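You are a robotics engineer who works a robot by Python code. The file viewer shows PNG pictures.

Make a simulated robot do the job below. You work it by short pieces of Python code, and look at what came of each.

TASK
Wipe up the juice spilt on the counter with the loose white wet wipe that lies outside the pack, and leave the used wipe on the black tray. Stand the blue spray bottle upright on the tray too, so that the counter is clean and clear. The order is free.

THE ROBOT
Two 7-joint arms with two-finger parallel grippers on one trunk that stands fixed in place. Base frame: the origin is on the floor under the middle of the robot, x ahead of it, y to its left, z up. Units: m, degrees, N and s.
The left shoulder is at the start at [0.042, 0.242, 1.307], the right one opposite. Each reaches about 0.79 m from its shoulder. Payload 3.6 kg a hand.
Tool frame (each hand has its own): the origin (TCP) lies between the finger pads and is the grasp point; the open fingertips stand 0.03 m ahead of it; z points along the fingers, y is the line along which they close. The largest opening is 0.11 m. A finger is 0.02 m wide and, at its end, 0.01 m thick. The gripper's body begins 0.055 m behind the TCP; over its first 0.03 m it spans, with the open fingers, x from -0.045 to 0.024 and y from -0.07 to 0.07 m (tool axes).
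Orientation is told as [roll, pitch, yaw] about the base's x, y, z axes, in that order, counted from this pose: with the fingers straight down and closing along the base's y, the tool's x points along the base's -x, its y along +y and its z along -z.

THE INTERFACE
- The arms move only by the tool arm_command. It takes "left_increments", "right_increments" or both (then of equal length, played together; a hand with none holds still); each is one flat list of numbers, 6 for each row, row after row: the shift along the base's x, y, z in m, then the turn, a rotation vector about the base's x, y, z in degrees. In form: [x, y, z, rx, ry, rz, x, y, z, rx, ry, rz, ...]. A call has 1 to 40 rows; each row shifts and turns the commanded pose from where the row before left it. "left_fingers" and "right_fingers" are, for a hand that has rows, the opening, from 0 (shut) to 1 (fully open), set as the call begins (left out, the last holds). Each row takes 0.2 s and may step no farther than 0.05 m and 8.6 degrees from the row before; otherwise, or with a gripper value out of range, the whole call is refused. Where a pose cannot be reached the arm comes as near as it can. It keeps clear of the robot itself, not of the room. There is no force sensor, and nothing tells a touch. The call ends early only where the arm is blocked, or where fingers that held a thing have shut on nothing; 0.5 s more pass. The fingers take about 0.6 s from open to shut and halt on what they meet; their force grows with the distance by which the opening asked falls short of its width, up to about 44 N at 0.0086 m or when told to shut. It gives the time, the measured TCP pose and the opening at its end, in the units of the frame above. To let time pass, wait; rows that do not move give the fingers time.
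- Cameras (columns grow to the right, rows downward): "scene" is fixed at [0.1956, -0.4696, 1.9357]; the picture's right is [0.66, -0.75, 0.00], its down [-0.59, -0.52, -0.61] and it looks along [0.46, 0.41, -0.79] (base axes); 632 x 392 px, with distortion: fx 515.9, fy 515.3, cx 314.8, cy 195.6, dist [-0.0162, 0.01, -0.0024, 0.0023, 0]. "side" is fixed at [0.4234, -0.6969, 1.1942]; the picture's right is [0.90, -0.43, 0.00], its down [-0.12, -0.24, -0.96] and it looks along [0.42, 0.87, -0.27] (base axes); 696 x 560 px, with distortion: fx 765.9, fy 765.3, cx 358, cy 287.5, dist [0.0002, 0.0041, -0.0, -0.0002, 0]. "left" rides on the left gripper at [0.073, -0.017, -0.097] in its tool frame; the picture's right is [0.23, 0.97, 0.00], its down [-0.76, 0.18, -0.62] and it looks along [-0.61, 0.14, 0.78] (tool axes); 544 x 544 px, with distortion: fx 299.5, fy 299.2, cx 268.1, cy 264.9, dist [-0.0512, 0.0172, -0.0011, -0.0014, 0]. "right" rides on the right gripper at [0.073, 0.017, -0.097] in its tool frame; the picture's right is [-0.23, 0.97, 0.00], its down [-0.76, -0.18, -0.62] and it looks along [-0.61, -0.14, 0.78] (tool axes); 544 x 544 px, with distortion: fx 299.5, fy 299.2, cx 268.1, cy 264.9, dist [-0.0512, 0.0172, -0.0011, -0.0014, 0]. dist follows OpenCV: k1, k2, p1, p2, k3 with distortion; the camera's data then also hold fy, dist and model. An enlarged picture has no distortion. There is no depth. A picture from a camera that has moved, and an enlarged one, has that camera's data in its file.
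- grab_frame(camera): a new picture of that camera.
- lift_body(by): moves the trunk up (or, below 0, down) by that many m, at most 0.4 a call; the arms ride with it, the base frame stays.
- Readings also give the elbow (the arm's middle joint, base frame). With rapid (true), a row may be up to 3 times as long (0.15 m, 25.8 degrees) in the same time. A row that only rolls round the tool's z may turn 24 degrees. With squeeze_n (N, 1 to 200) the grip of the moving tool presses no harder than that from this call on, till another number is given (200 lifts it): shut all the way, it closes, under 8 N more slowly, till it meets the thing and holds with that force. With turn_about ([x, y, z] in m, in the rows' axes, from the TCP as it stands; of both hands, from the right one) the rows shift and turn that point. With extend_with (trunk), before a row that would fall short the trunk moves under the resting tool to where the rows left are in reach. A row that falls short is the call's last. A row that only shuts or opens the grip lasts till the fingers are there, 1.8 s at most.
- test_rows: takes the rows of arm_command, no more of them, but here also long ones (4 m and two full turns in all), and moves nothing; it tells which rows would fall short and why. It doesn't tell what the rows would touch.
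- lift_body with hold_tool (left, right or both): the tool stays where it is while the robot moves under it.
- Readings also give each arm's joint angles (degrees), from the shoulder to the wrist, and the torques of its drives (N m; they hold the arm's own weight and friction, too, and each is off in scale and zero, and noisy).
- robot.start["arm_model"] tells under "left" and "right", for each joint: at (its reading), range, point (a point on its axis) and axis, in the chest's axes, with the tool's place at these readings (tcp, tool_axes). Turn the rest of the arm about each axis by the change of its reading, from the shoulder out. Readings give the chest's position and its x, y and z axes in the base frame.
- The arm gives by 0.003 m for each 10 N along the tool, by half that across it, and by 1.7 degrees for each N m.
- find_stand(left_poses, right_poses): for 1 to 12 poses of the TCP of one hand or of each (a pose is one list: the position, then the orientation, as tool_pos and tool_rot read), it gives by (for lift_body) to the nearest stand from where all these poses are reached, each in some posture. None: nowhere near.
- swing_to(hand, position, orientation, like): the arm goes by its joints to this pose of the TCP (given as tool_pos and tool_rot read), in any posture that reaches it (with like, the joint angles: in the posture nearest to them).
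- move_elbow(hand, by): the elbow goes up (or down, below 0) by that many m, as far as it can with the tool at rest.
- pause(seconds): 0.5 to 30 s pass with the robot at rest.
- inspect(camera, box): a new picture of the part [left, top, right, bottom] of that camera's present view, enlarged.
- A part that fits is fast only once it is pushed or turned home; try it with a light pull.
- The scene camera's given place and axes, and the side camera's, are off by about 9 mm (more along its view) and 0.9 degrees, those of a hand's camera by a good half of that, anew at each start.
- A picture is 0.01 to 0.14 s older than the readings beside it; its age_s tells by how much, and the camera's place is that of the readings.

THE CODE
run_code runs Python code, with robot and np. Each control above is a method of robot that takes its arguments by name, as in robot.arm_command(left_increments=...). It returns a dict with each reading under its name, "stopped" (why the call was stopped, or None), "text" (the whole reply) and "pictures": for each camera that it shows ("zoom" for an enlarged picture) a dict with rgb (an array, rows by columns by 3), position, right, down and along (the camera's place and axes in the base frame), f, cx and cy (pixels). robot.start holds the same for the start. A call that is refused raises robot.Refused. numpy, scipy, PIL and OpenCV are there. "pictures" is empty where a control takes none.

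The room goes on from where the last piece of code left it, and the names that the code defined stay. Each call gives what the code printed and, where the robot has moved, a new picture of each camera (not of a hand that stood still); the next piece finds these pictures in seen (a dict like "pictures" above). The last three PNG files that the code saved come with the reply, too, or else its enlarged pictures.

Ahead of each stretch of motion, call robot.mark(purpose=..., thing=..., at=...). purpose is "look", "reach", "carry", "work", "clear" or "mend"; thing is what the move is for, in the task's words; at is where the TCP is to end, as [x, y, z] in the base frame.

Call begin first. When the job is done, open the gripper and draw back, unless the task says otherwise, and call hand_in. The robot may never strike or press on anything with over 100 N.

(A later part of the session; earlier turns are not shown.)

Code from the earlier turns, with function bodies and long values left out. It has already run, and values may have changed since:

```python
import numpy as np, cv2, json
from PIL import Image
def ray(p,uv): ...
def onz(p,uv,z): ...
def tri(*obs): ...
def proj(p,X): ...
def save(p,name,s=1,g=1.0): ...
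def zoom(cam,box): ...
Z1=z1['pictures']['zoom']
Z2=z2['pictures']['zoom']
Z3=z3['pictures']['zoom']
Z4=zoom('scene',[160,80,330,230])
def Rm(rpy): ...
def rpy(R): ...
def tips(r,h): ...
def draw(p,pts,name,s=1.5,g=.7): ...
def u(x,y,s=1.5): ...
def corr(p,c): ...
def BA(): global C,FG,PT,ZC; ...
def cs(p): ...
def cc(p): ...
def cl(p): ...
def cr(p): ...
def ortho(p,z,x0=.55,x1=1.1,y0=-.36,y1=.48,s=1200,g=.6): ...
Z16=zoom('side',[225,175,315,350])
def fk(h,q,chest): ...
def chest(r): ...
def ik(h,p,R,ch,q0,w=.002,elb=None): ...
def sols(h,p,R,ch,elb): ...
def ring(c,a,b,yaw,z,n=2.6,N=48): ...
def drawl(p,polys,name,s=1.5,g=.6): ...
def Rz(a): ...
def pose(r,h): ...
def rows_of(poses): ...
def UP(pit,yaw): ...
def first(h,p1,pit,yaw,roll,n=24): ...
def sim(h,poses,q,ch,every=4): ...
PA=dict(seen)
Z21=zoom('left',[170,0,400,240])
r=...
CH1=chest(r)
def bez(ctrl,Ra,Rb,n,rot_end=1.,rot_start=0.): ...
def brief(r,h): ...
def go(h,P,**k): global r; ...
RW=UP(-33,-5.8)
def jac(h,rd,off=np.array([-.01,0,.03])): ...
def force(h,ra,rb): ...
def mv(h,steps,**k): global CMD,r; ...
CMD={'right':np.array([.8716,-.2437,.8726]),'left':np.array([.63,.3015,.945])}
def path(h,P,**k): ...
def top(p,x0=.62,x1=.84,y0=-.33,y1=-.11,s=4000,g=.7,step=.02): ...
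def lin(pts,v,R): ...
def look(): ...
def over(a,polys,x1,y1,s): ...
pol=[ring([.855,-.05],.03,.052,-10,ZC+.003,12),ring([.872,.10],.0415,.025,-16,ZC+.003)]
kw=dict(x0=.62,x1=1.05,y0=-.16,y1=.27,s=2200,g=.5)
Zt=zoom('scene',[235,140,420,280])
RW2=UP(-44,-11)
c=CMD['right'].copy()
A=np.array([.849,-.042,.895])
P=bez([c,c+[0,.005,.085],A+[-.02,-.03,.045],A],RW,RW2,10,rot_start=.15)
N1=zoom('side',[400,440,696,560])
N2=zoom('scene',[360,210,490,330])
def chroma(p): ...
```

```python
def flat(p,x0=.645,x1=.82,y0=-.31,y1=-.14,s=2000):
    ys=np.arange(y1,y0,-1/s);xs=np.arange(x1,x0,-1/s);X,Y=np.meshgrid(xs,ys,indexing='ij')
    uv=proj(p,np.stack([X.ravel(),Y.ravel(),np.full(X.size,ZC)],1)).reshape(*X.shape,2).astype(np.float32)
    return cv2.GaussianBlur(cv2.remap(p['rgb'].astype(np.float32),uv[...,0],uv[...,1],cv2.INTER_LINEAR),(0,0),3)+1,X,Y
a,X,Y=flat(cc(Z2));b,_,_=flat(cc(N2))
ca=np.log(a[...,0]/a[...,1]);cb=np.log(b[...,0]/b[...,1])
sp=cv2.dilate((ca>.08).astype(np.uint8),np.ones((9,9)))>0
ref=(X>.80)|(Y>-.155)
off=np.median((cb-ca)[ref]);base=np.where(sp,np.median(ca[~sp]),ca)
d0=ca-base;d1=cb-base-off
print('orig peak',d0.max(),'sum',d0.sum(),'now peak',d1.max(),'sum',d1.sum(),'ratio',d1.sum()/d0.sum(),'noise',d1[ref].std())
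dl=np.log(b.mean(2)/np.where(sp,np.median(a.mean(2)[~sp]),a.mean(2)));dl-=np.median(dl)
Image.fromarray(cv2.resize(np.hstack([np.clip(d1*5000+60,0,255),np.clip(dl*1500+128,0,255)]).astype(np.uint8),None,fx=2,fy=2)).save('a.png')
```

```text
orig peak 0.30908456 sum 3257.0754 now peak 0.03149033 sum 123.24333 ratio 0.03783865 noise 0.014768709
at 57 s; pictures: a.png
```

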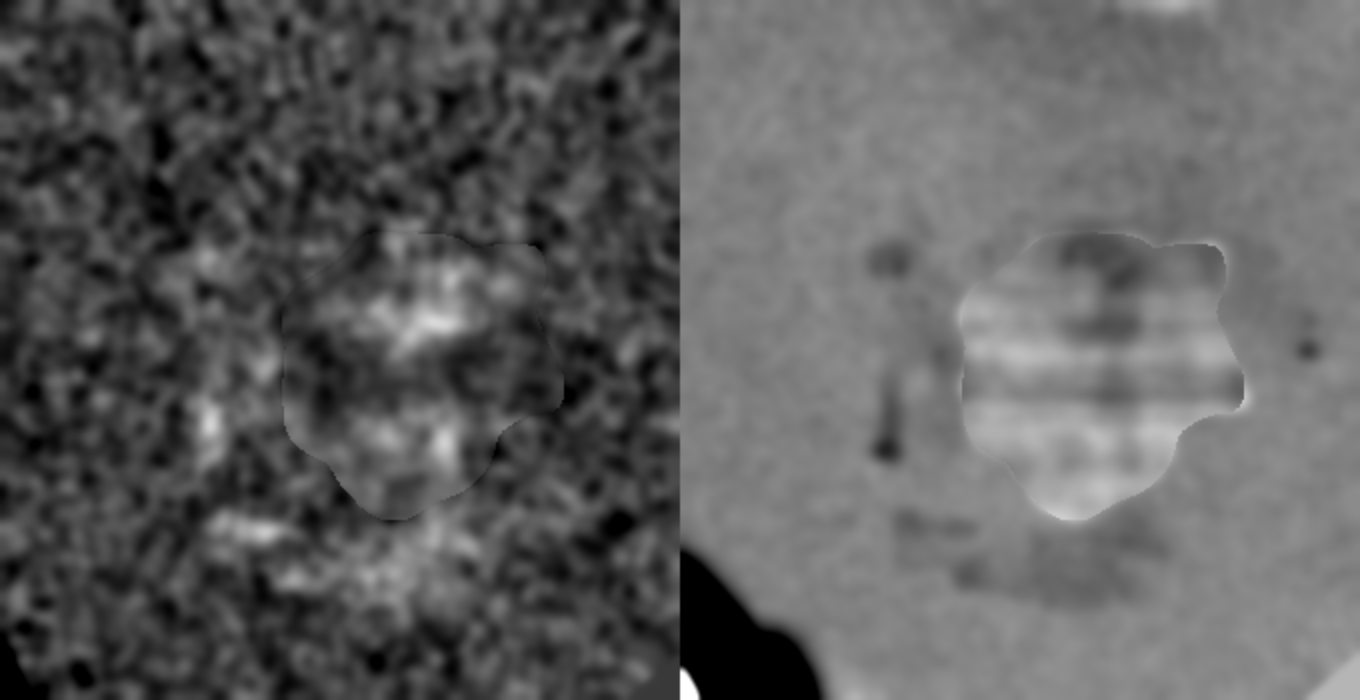

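```python
c=CMD['right'].copy();A=np.array([.852,-.045,.864])
robot.mark(purpose='carry',thing='used wipe',at=A.tolist())
path('right',bez([c,A],RW2,RW2,4))
robot.mark(purpose='clear',thing='used wipe',at=[.835,-.042,.915])
mv('right',[[0,0,0],[0,0,0],[-.001,0,.004],[-.004,.001,.012],[-.006,.001,.018],[-.006,.001,.017]],right_fingers=.23)
save(zoom('side',[400,330,600,470]),'c.png',1.5,.6)
```

```text
58.5 None [0.8517, -0.0456, 0.8642] [-0.1, 44.1, 169.2] grip 0.0027 
 q [129.8, -2.3, -89.3, 41.7, -145.1, 86.8, 33.0] tau [26.66, 0.79, 6.87, -0.26, -0.6, -0.5, 0.17] elbow [0.4964, -0.1984, 0.9585] chest [0.1777, 0.0009, 0.9089]
 cmd [ 0.852 -0.045  0.864]
60.4 None [0.8348, -0.043, 0.9142] [-0.2, 44.0, 169.2] grip 0.0256 
 q [135.5, -1.6, -89.3, 44.0, -143.2, 92.5, 30.4] tau [26.51, 0.61, 7.88, -0.52, -0.49, -0.74, 0.13] elbow [0.4902, -0.2033, 0.9875] chest [0.1778, 0.001, 0.9089]
 cmd [ 0.835 -0.042  0.915]
at 60 s; pictures: scene, right, side, c.png
```

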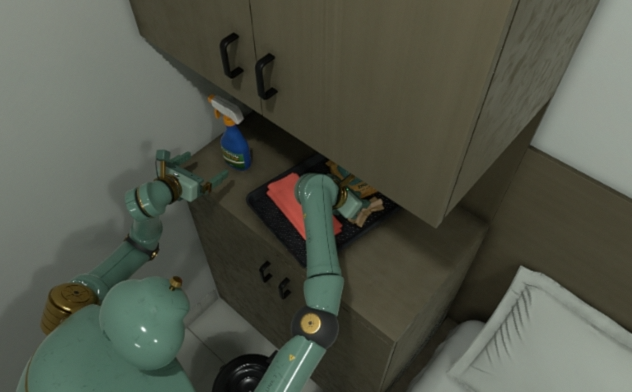

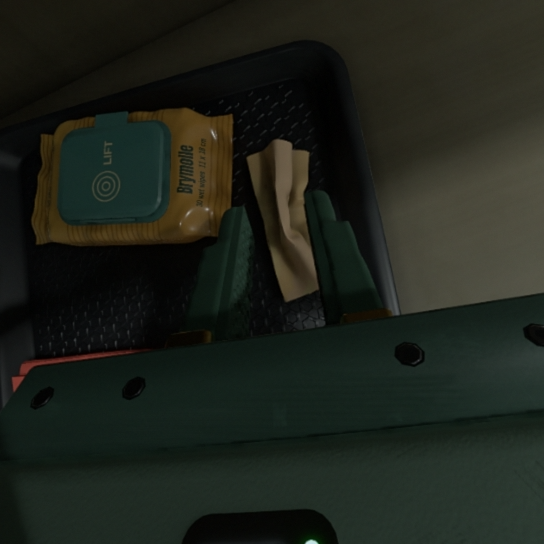

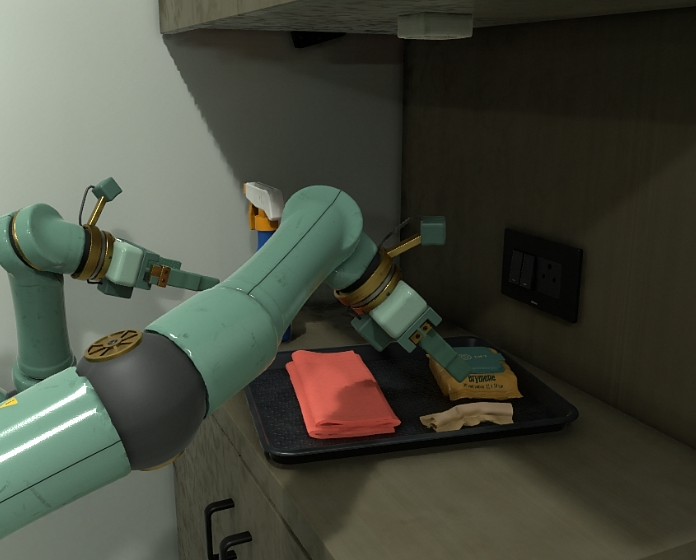

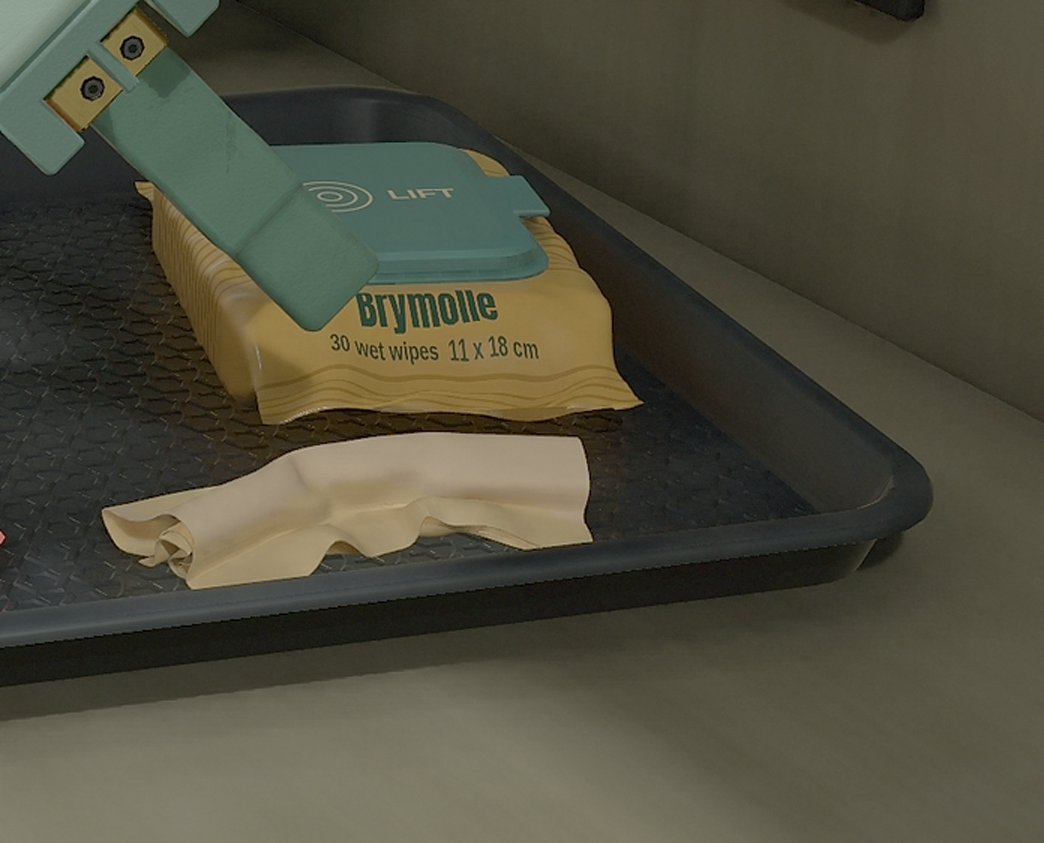

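```python
BP=[.868,.098]
pol=[ring(BP,.0415,.025,-15,ZC+.003)]
kw=dict(x0=.76,x1=1.0,y0=-.08,y1=.22,s=3300,g=.4)
Zg=zoom('right',[0,100,300,400])
save(over(ortho(cr(Zg),ZC+.012,**kw),pol,1.0,.22,3300),'a.png')
Z21b=zoom('left',[170,0,400,240])
print(tri((cs(Z16),u(508,300)),(cl(Z21),u(606,137,2))), tri((cs(Z3),(310,178)),(cc(Z4),u(414,156))))
BC=[.7675,.3275]
pol=[ring(BC,.0415,.025,11,z_) for z_ in (.83,.87,.90)]+[ring(BC,.0135,.0135,0,.975,2)]
drawl(cl(Z21b),pol,'b.png',2);drawl(cs(Z16),pol,'c.png')
RL=UP(-70,11);RL2=UP(-70,-15)
Gb=np.array([*BC,.892]);Pb=np.array([*BP,.897])
PL1=bez([CMD['left'],Gb],RL,RL,9)
PL2=bez([Gb,Gb+[0,0,.085],Pb+[0,0,.095],Pb+[0,0,.02]],RL,RL2,14,rot_start=.1,rot_end=.85)
q=sim('left',PL1,r['left_joint angles'],CH1,2);q=sim('left',PL2,q,CH1,2)
print(robot.test_rows(left_increments=rows_of(PL1)+rows_of(PL2)+[0,0,-.02,0,0,0])['text'])
```

```text
(array([0.7682, 0.3283, 0.975 ]), [0.0007, 0.0007]) (array([0.7663, 0.3262, 0.9959]), [0.0012, 0.0012])
   0 [ 80.  25.  -8. 135. 130. 150. -38.] 0.0 [0.43 0.37 0.74]
   2 [ 77.  20.  -5. 131. 132. 141. -37.] 0.0 [0.43 0.35 0.73]
   4 [ 76.  14.  -1. 124. 137. 127. -34.] 0.0 [0.43 0.32 0.71]
   6 [ 75.   9.   2. 116. 142. 113. -31.] 0.0 [0.44 0.29 0.71]
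   8 [ 76.   7.   3. 109. 145. 104. -29.] 0.0 [0.44 0.28 0.71]
   9 [ 76.   7.   4. 107. 146. 102. -28.] 0.0 [0.44 0.28 0.71]
   0 [ 76.   7.   4. 107. 146. 102. -28.] 0.0 [0.44 0.28 0.71]
   2 [ 80.   7.   2. 105. 144. 105. -29.] 0.0 [0.45 0.28 0.73]
   4 [ 85.   6.   0. 101. 145. 106. -30.] 0.0 [0.47 0.27 0.75]
   6 [ 90.   2.  -2.  95. 148. 104. -31.] 0.0 [0.48 0.25 0.77]
   8 [ 93.  -3.  -2.  87. 153.  98. -30.] 0.0 [0.49 0.22 0.79]
   10 [ 96.  -8.  -2.  79. 157.  90. -31.] 0.0 [0.49 0.2  0.8 ]
   12 [ 95. -11.  -1.  73. 159.  83. -29.] 0.0 [0.49 0.18 0.8 ]
   14 [ 93. -12.  -1.  73. 159.  80. -28.] 0.0 [0.48 0.17 0.79]
every row is in reach
at 60 s; pictures: scene, side, a.png, b.png, c.png
```

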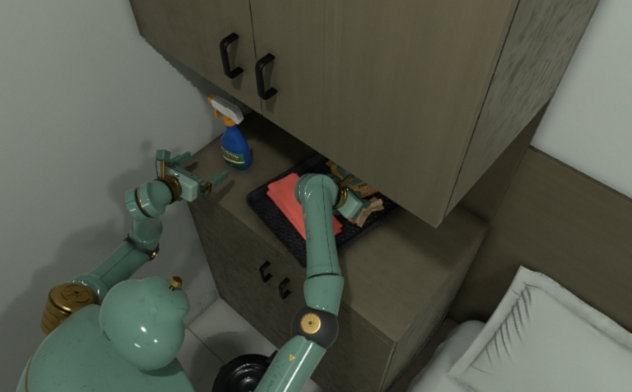

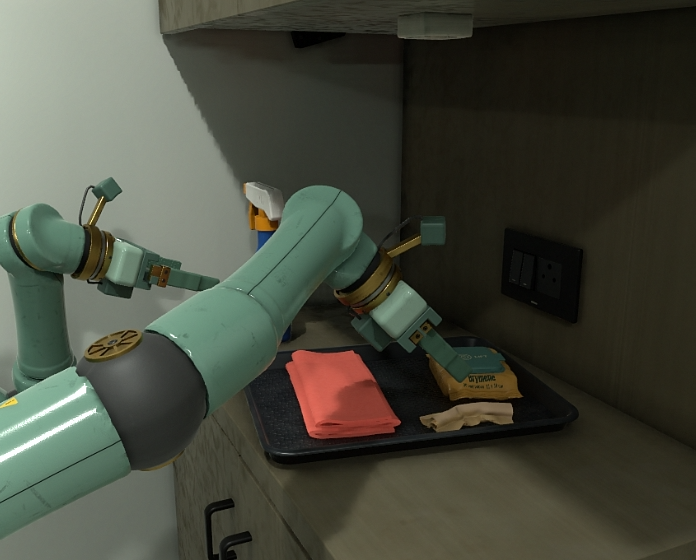

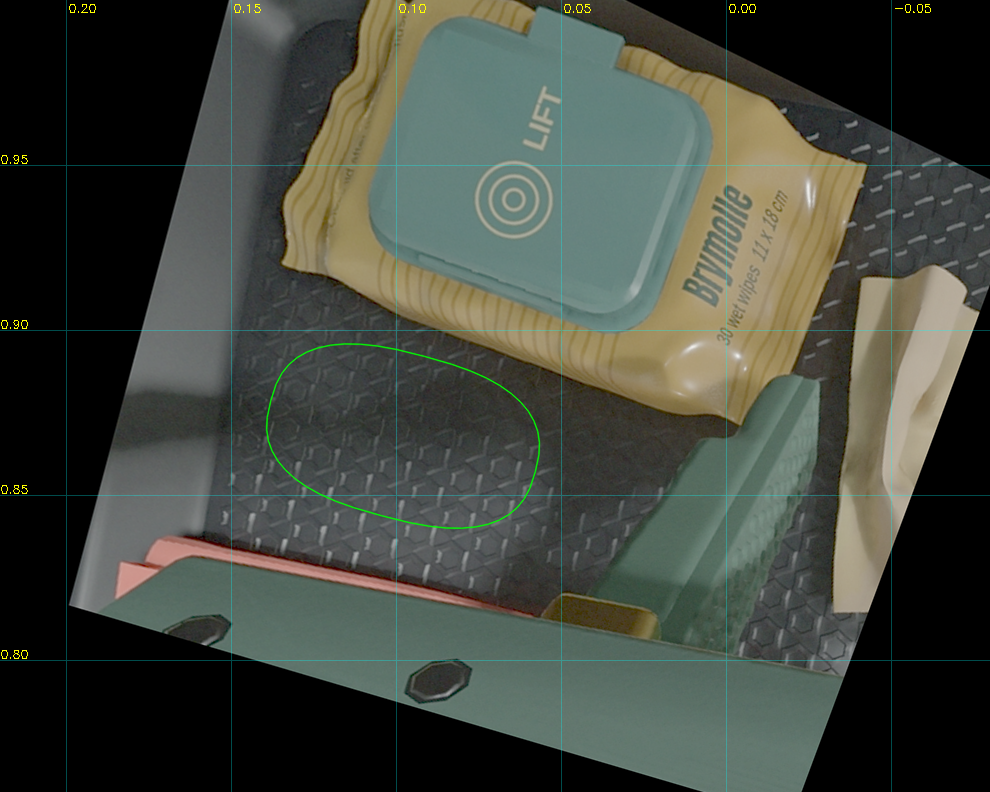

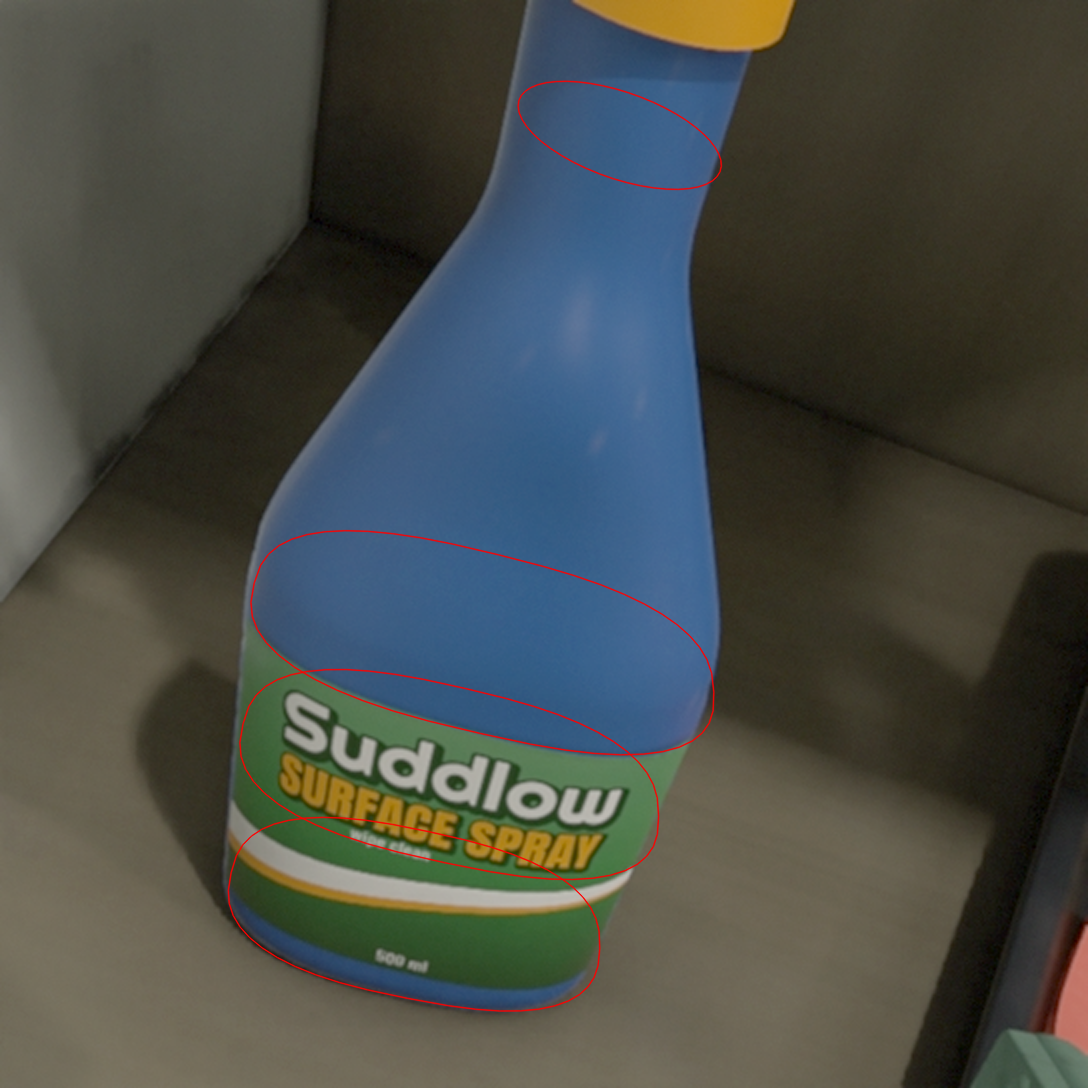

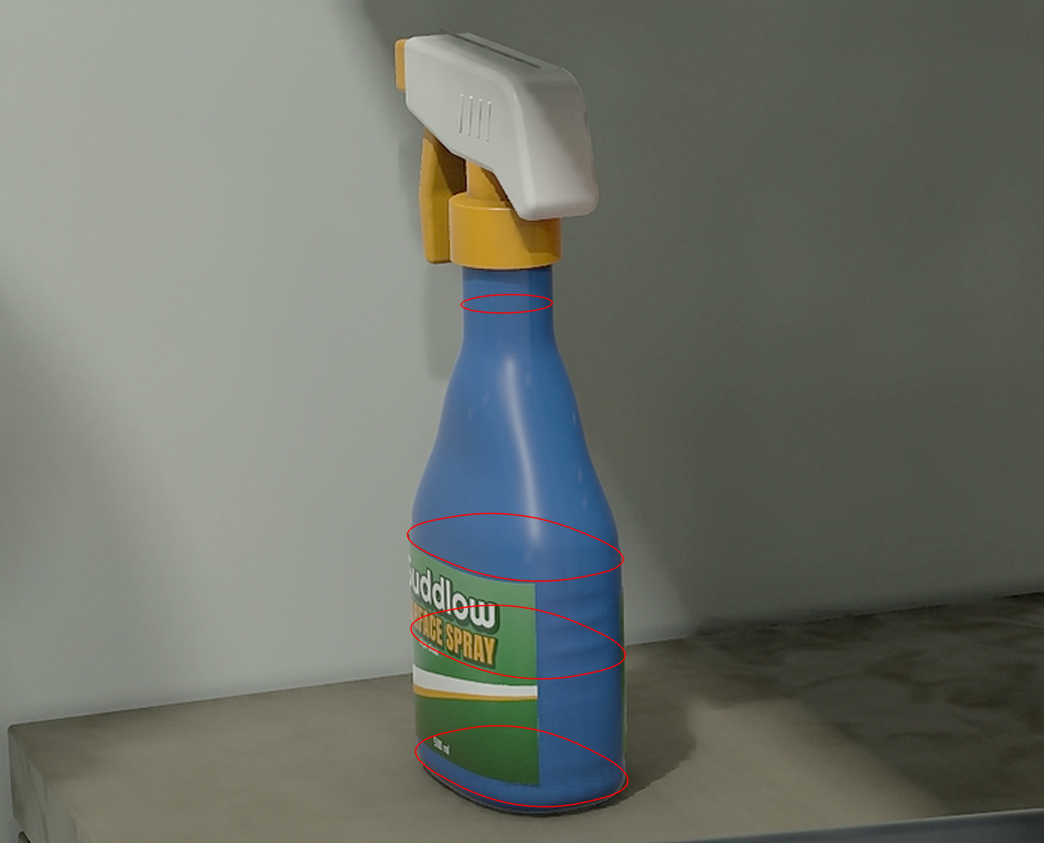

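```python
c=CMD['right'].copy();A=np.array([.61,-.235,.96])
robot.mark(purpose='clear',thing='used wipe',at=A.tolist())
path('right',bez([c,c+[-.06,-.02,.04],A],RW2,RW2,10),right_fingers=1)
BC=[.768,.3283];BP=[.863,.096]
RL1=UP(-66,11);RL2=UP(-66,-15)
Gb=np.array([*BC,.893])+[.0005,.0005,0];Pb=np.array([*BP,.897])
PL1=bez([CMD['left'],Gb],RL,RL1,8,rot_end=.6)
PL2=bez([Gb,Gb+[0,0,.085],Pb+[0,0,.095],Pb+[0,0,0]],RL1,RL2,14,rot_start=.1,rot_end=.85)
def clear(P,q):
    out=[]
    for p,R in P:
        q,e,el=ik('left',p,R,CH1,np.array(q,float),w=.01);pts=fk('left',q,CH1)[2]
        d=pts[5]-pts[4];d/=np.linalg.norm(d);L=np.array([pts[5]-d*t for t in np.linspace(0,.29,30)])
        out.append(round(float(min(np.hypot(L[:,0]-.635,L[:,2]-ZC).min(),np.hypot(L[:,0]-.665,L[:,2]-.85).min())),3))
    print(out);return q
q=clear(PL1,r['left_joint angles']);q=clear(PL2,q);print(q.round(0))
robot.mark(purpose='reach',thing='blue spray bottle',at=Gb.tolist())
path('left',PL1);RG=r
save(zoom('scene',[175,85,285,195]),'a.png',1.5,.6);save(zoom('side',[160,170,330,360]),'b.png',1.5,.6)
```

```text
62.9 None [0.6102, -0.2356, 0.9597] [-0.3, 44.0, 168.9] grip 0.1097 
 q [153.0, 51.7, -89.2, 120.3, -139.7, 115.6, 38.4] tau [16.3, -2.75, 9.13, -1.97, -0.62, -0.45, 0.17] elbow [0.3751, -0.4669, 1.0185] chest [0.1777, 0.0008, 0.9089]
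 cmd [ 0.61  -0.235  0.96 ]
[0.177, 0.173, 0.165, 0.154, 0.14, 0.125, 0.112, 0.101, 0.095]
[0.095, 0.097, 0.098, 0.097, 0.096, 0.093, 0.09, 0.088, 0.085, 0.082, 0.079, 0.074, 0.068, 0.062, 0.058]
[ 92. -13.  -2.  73. 157.  84. -30.]
65.5 None [0.7674, 0.3295, 0.8925] [0.6, 65.9, -168.5] grip 0.1102 
 q [79.2, 6.5, 4.5, 104.7, 142.9, 108.3, -32.6] tau [14.93, 1.81, -1.42, 5.97, -0.02, -0.77, -0.09] elbow [0.4495, 0.2821, 0.7224] chest [0.1776, 0.0008, 0.9089]
 cmd [0.7685 0.3288 0.893 ]
at 66 s; pictures: scene, right, left, side, a.png, b.png
```

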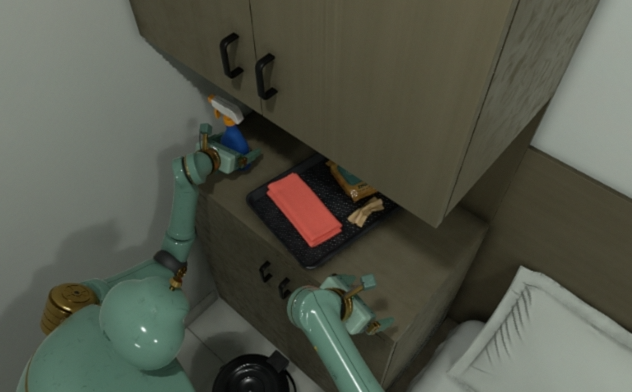

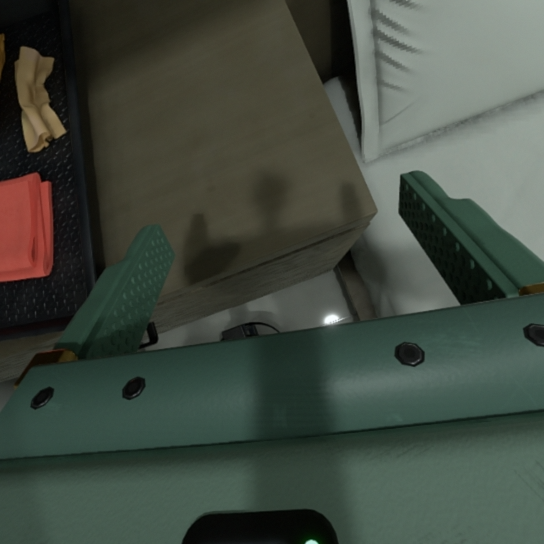

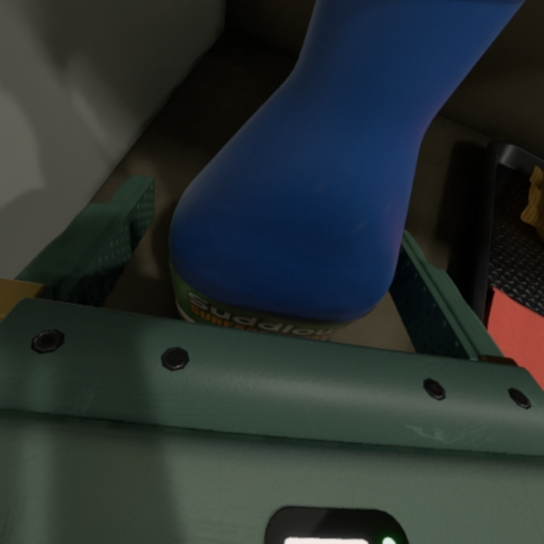

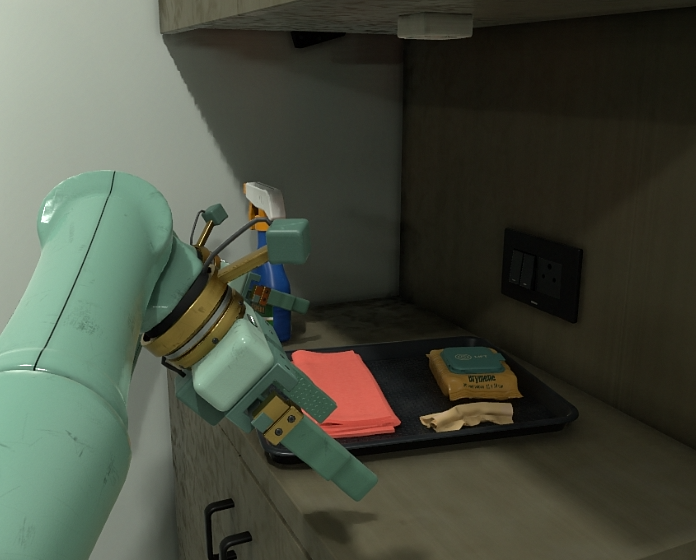

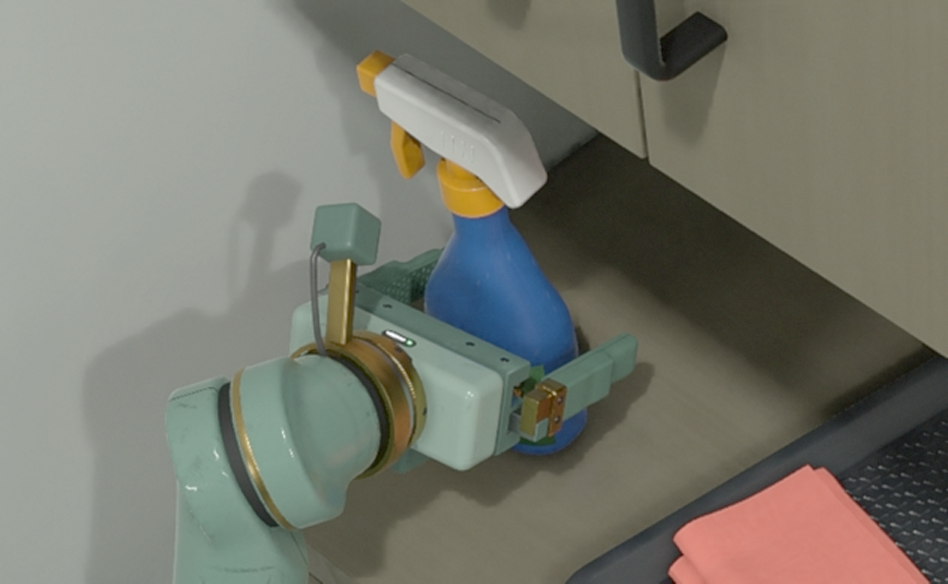

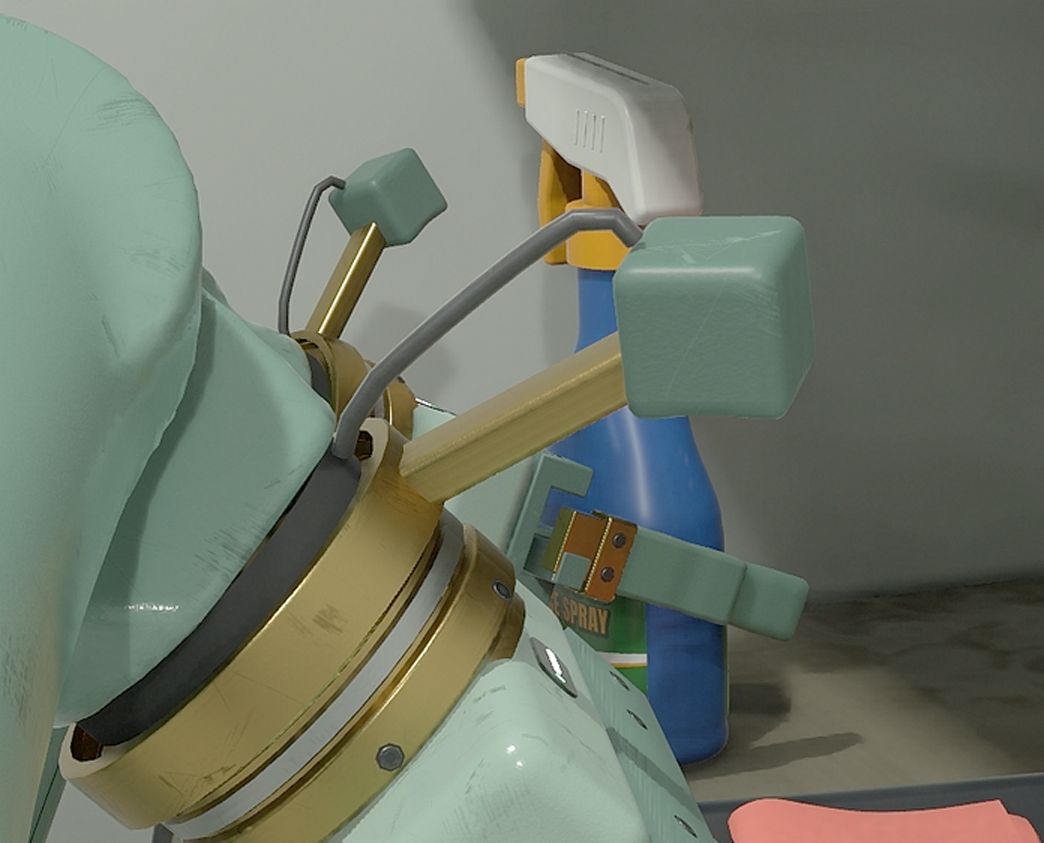

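```python
mv('left',[[0,0,0]],left_fingers=0,squeeze_n=30);RH=r
IH=robot.grab_frame(camera='left')['pictures']['left']
if .074<r['left_grip_width']<.09:
    H=Pb+[0,0,.035]
    robot.mark(purpose='carry',thing='blue spray bottle',at=Pb.tolist())
    path('left',bez([Gb,Gb+[0,0,.085],H+[-.01,0.005,.055],H],RL1,RL2,14,rot_start=.1,rot_end=.9));RI=r
    def bottle_polys(rd):
        pa,Ra_=pose(RH,'left');pb,Rb_=pose(rd,'left')
        return [(Q-pa)@Ra_@Rb_.T+pb for Q in [ring(BC,.0415,.025,11,z_) for z_ in (.83,.90)]+[ring(BC,.0135,.0135,0,.975,2)]]
    bp=bottle_polys(r);print(bp[0].mean(0),bp[2].mean(0),force('left',RH,r))
    tg=[ring(BP,.0415,.025,-15,ZC+.003)]
    drawl(cs(zoom('side',[330,150,520,420])),bp+tg,'a.png');drawl(cc(zoom('scene',[260,100,390,230])),bp+tg,'b.png')
    save(np.hstack([IH['rgb'],robot.grab_frame(camera='left')['pictures']['left']['rgb']]),'c.png',1,.6)
```

```text
67.3 None [0.7674, 0.3293, 0.8927] [0.3, 66.2, -168.7] grip 0.0794 
 q [79.1, 6.5, 4.5, 104.8, 142.8, 108.1, -32.5] tau [14.93, 1.67, -1.98, 5.3, -0.05, -0.48, -0.17] elbow [0.4495, 0.2821, 0.7224] chest [0.1776, 0.0008, 0.9089]
 cmd [0.7685 0.3288 0.893 ]
70.5 None [0.8617, 0.0949, 0.9306] [0.5, 66.0, 165.5] grip 0.0794 
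 q [96.9, -13.1, -0.6, 71.0, 155.2, 87.3, -30.5] tau [21.22, -3.17, -2.11, 9.33, 0.06, -1.56, 0.0] elbow [0.4851, 0.1712, 0.8116] chest [0.1763, -0.0004, 0.9085]
 cmd [0.863 0.096 0.932]
[0.86156711 0.09370754 0.86790063] [0.86210859 0.09377848 1.01289961] [ 2.2  4.7 -9.4]
at 71 s; pictures: scene, left, side, a.png, b.png, c.png
```

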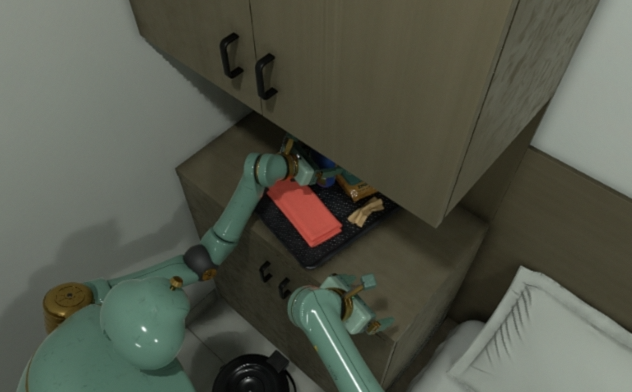

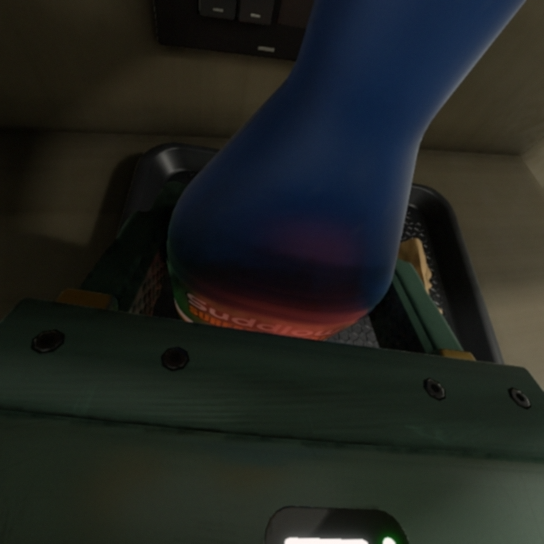

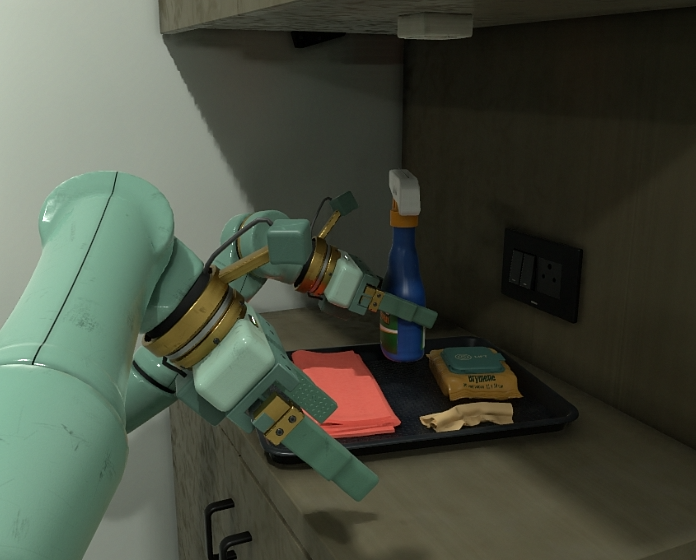

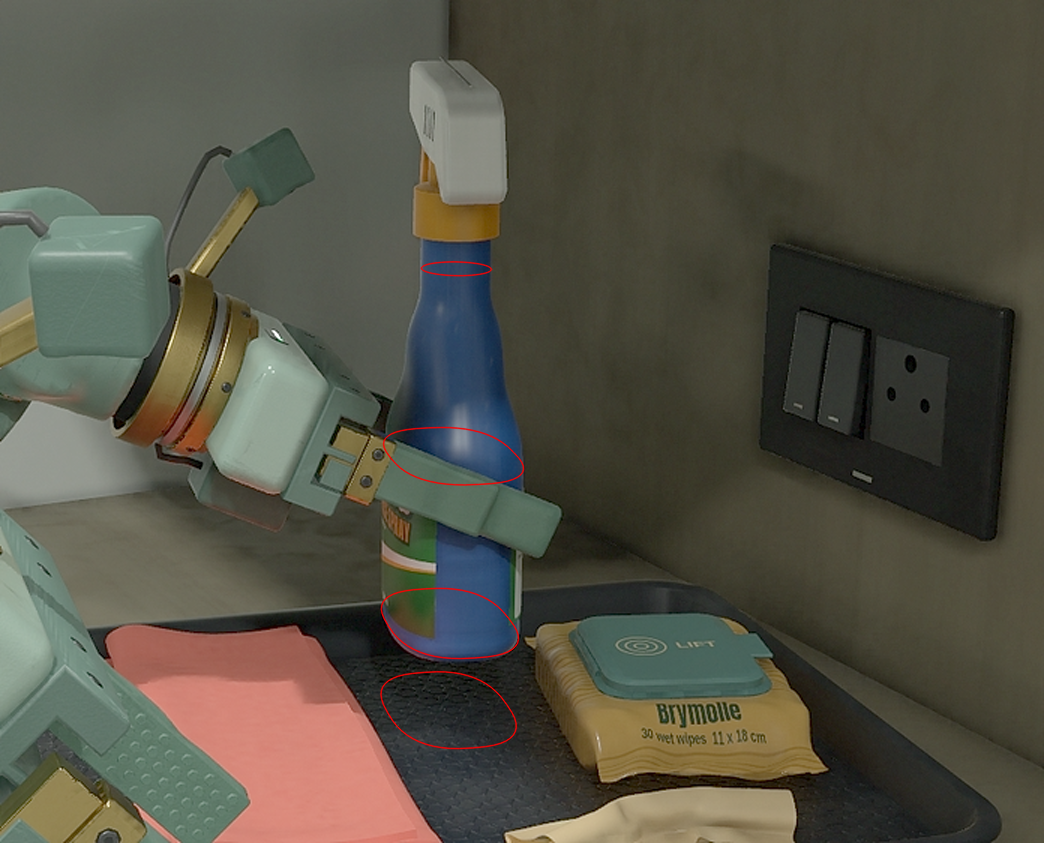

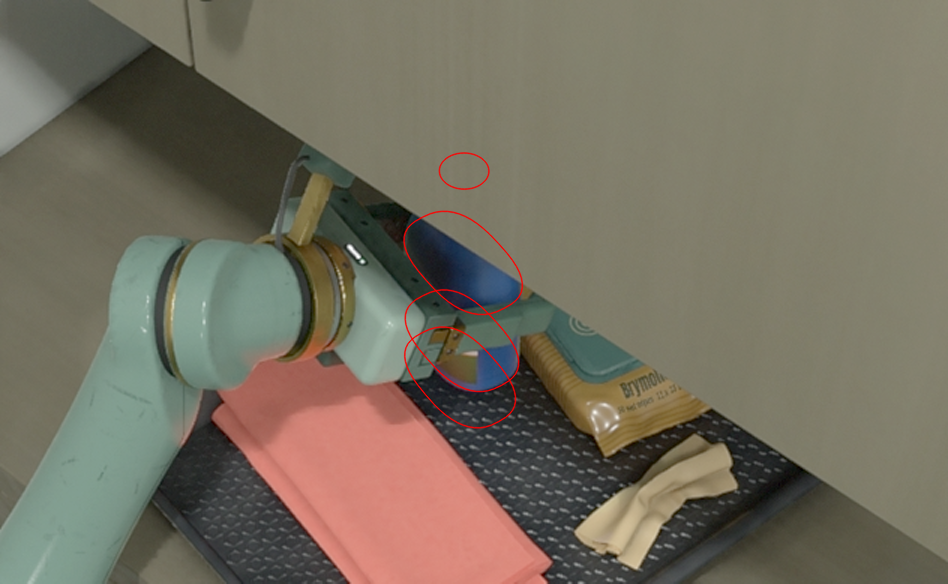

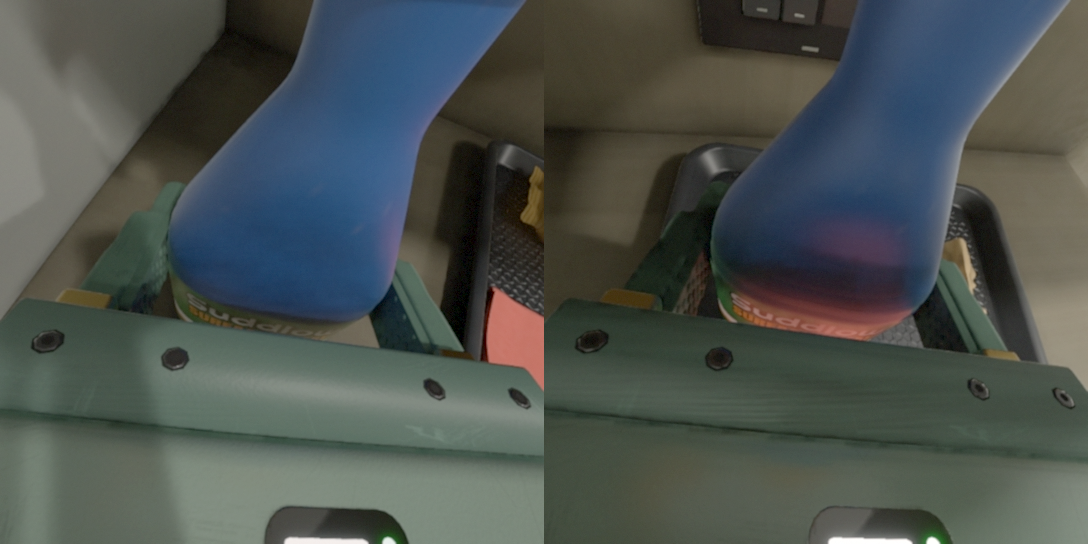

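```python
robot.mark(purpose='carry',thing='blue spray bottle',at=[.8655,.098,.8955])
mv('left',[[.0015,.001,-.008],[.001,.001,-.012],[0,0,-.008],[0,0,-.0045],[0,0,-.0025],[0,0,-.0015]]);RJ=r
bp=bottle_polys(r);print(bp[0].mean(0),bp[2].mean(0),force('left',RI,r))
drawl(cs(zoom('side',[330,190,520,420])),bp[1:],'a.png');save(zoom('scene',[280,140,380,220]),'b.png',1.5,.5)
```

```text
71.9 None [0.8641, 0.0986, 0.8949] [0.5, 66.0, 165.5] grip 0.0794 
 q [92.2, -13.5, 0.3, 72.6, 156.2, 83.5, -30.9] tau [20.07, -3.53, -2.75, 9.25, 0.08, -1.33, -0.03] elbow [0.4769, 0.1668, 0.7858] chest [0.1762, -0.0005, 0.9086]
 cmd [0.8655 0.098  0.8955]
[0.86396711 0.09740754 0.83220063] [0.86450859 0.09747848 0.97719961] [3.3 0.2 1.3]
at 72 s; pictures: scene, left, side, a.png, b.png
```

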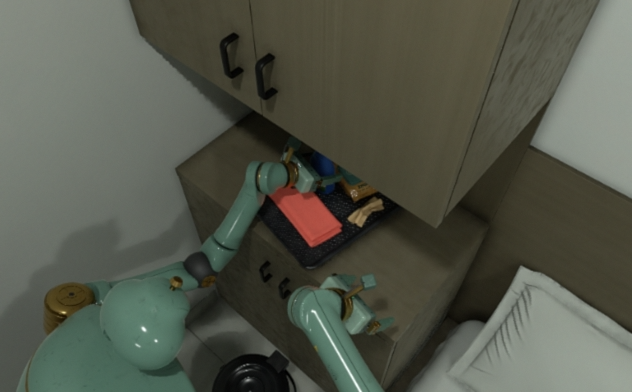

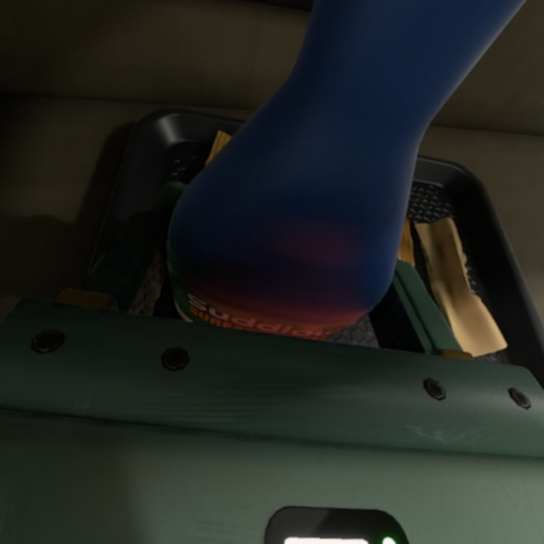

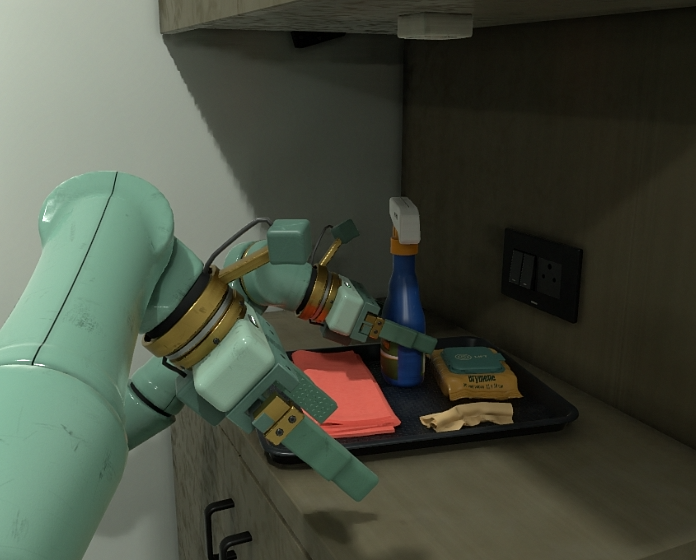

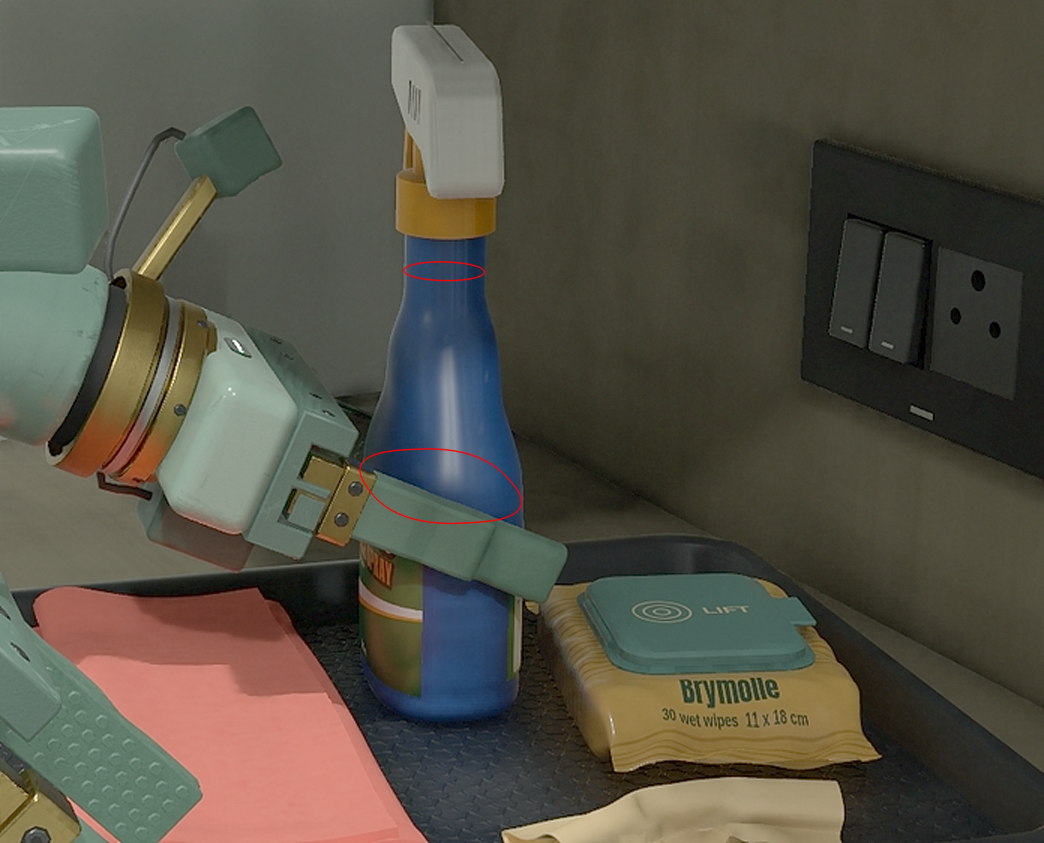

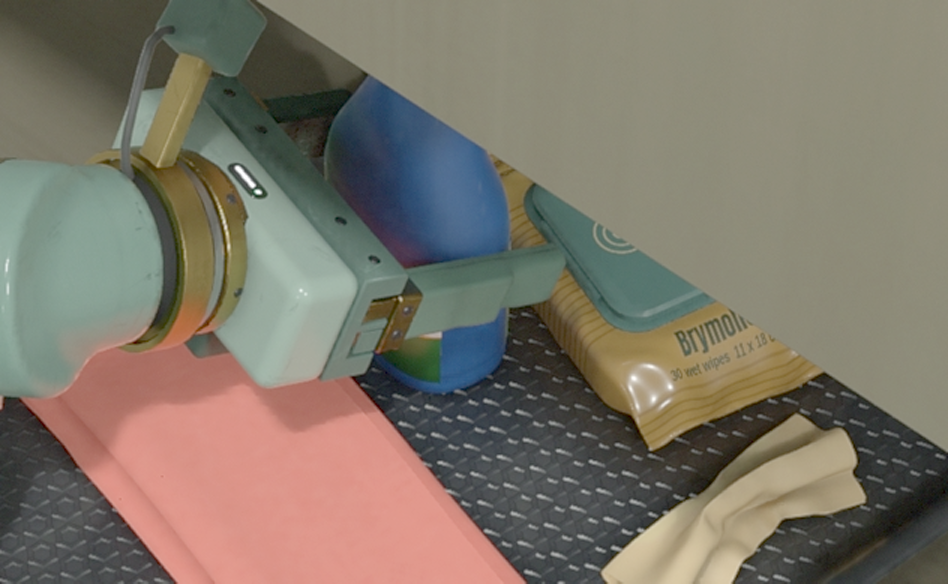

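```python
c=CMD['left'].copy();A=c-RL2[:,2]*.22
P=bez([c,A],RL2,RL2,10)
sim('left',P,r['left_joint angles'],CH1,5);clear(P,r['left_joint angles'])
robot.mark(purpose='clear',thing='blue spray bottle',at=A.round(4).tolist())
mv('left',[[0,0,0]],left_fingers=1)
if r['left_grip_width']>.105:
    path('left',P)
save(zoom('side',[280,180,600,470]),'a.png',1.5,.6);save(zoom('scene',[220,120,500,350]),'b.png',1.5,.7);save(zoom('right',[0,0,400,300]),'c.png',1.5,.8)
```

```text
0 [ 92. -14.   0.  73. 156.  83. -31.] 0.0 [0.48 0.17 0.79]
   5 [ 87.  -6.  -8. 100. 149. 113. -36.] 0.0 [0.47 0.2  0.76]
   10 [ 93.   8. -15. 120. 146. 143. -38.] 0.0 [0.48 0.28 0.79]
[0.057, 0.061, 0.067, 0.077, 0.088, 0.1, 0.11, 0.117, 0.121, 0.123, 0.123]
72.5 None [0.8648, 0.0976, 0.8959] [0.1, 65.8, 165.1] grip 0.1096 
 q [92.2, -13.5, 0.1, 72.5, 156.0, 83.7, -31.0] tau [17.9, -3.09, -2.54, 7.74, 0.04, -0.84, -0.09] elbow [0.4769, 0.1668, 0.7858] chest [0.1759, -0.0005, 0.9087]
 cmd [0.8655 0.098  0.8955]
74.9 None [0.6701, 0.1501, 0.9846] [0.0, 65.8, 165.1] grip 0.1096 
 q [92.1, 5.7, -13.0, 119.5, 141.4, 145.7, -43.0] tau [14.2, -0.59, 0.67, 2.68, -0.14, -0.59, -0.1] elbow [0.4819, 0.2647, 0.7818] chest [0.1758, -0.0004, 0.9086]
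 cmd [0.6714 0.15   0.985 ]
at 75 s; pictures: scene, left, side, a.png, b.png, c.png
```

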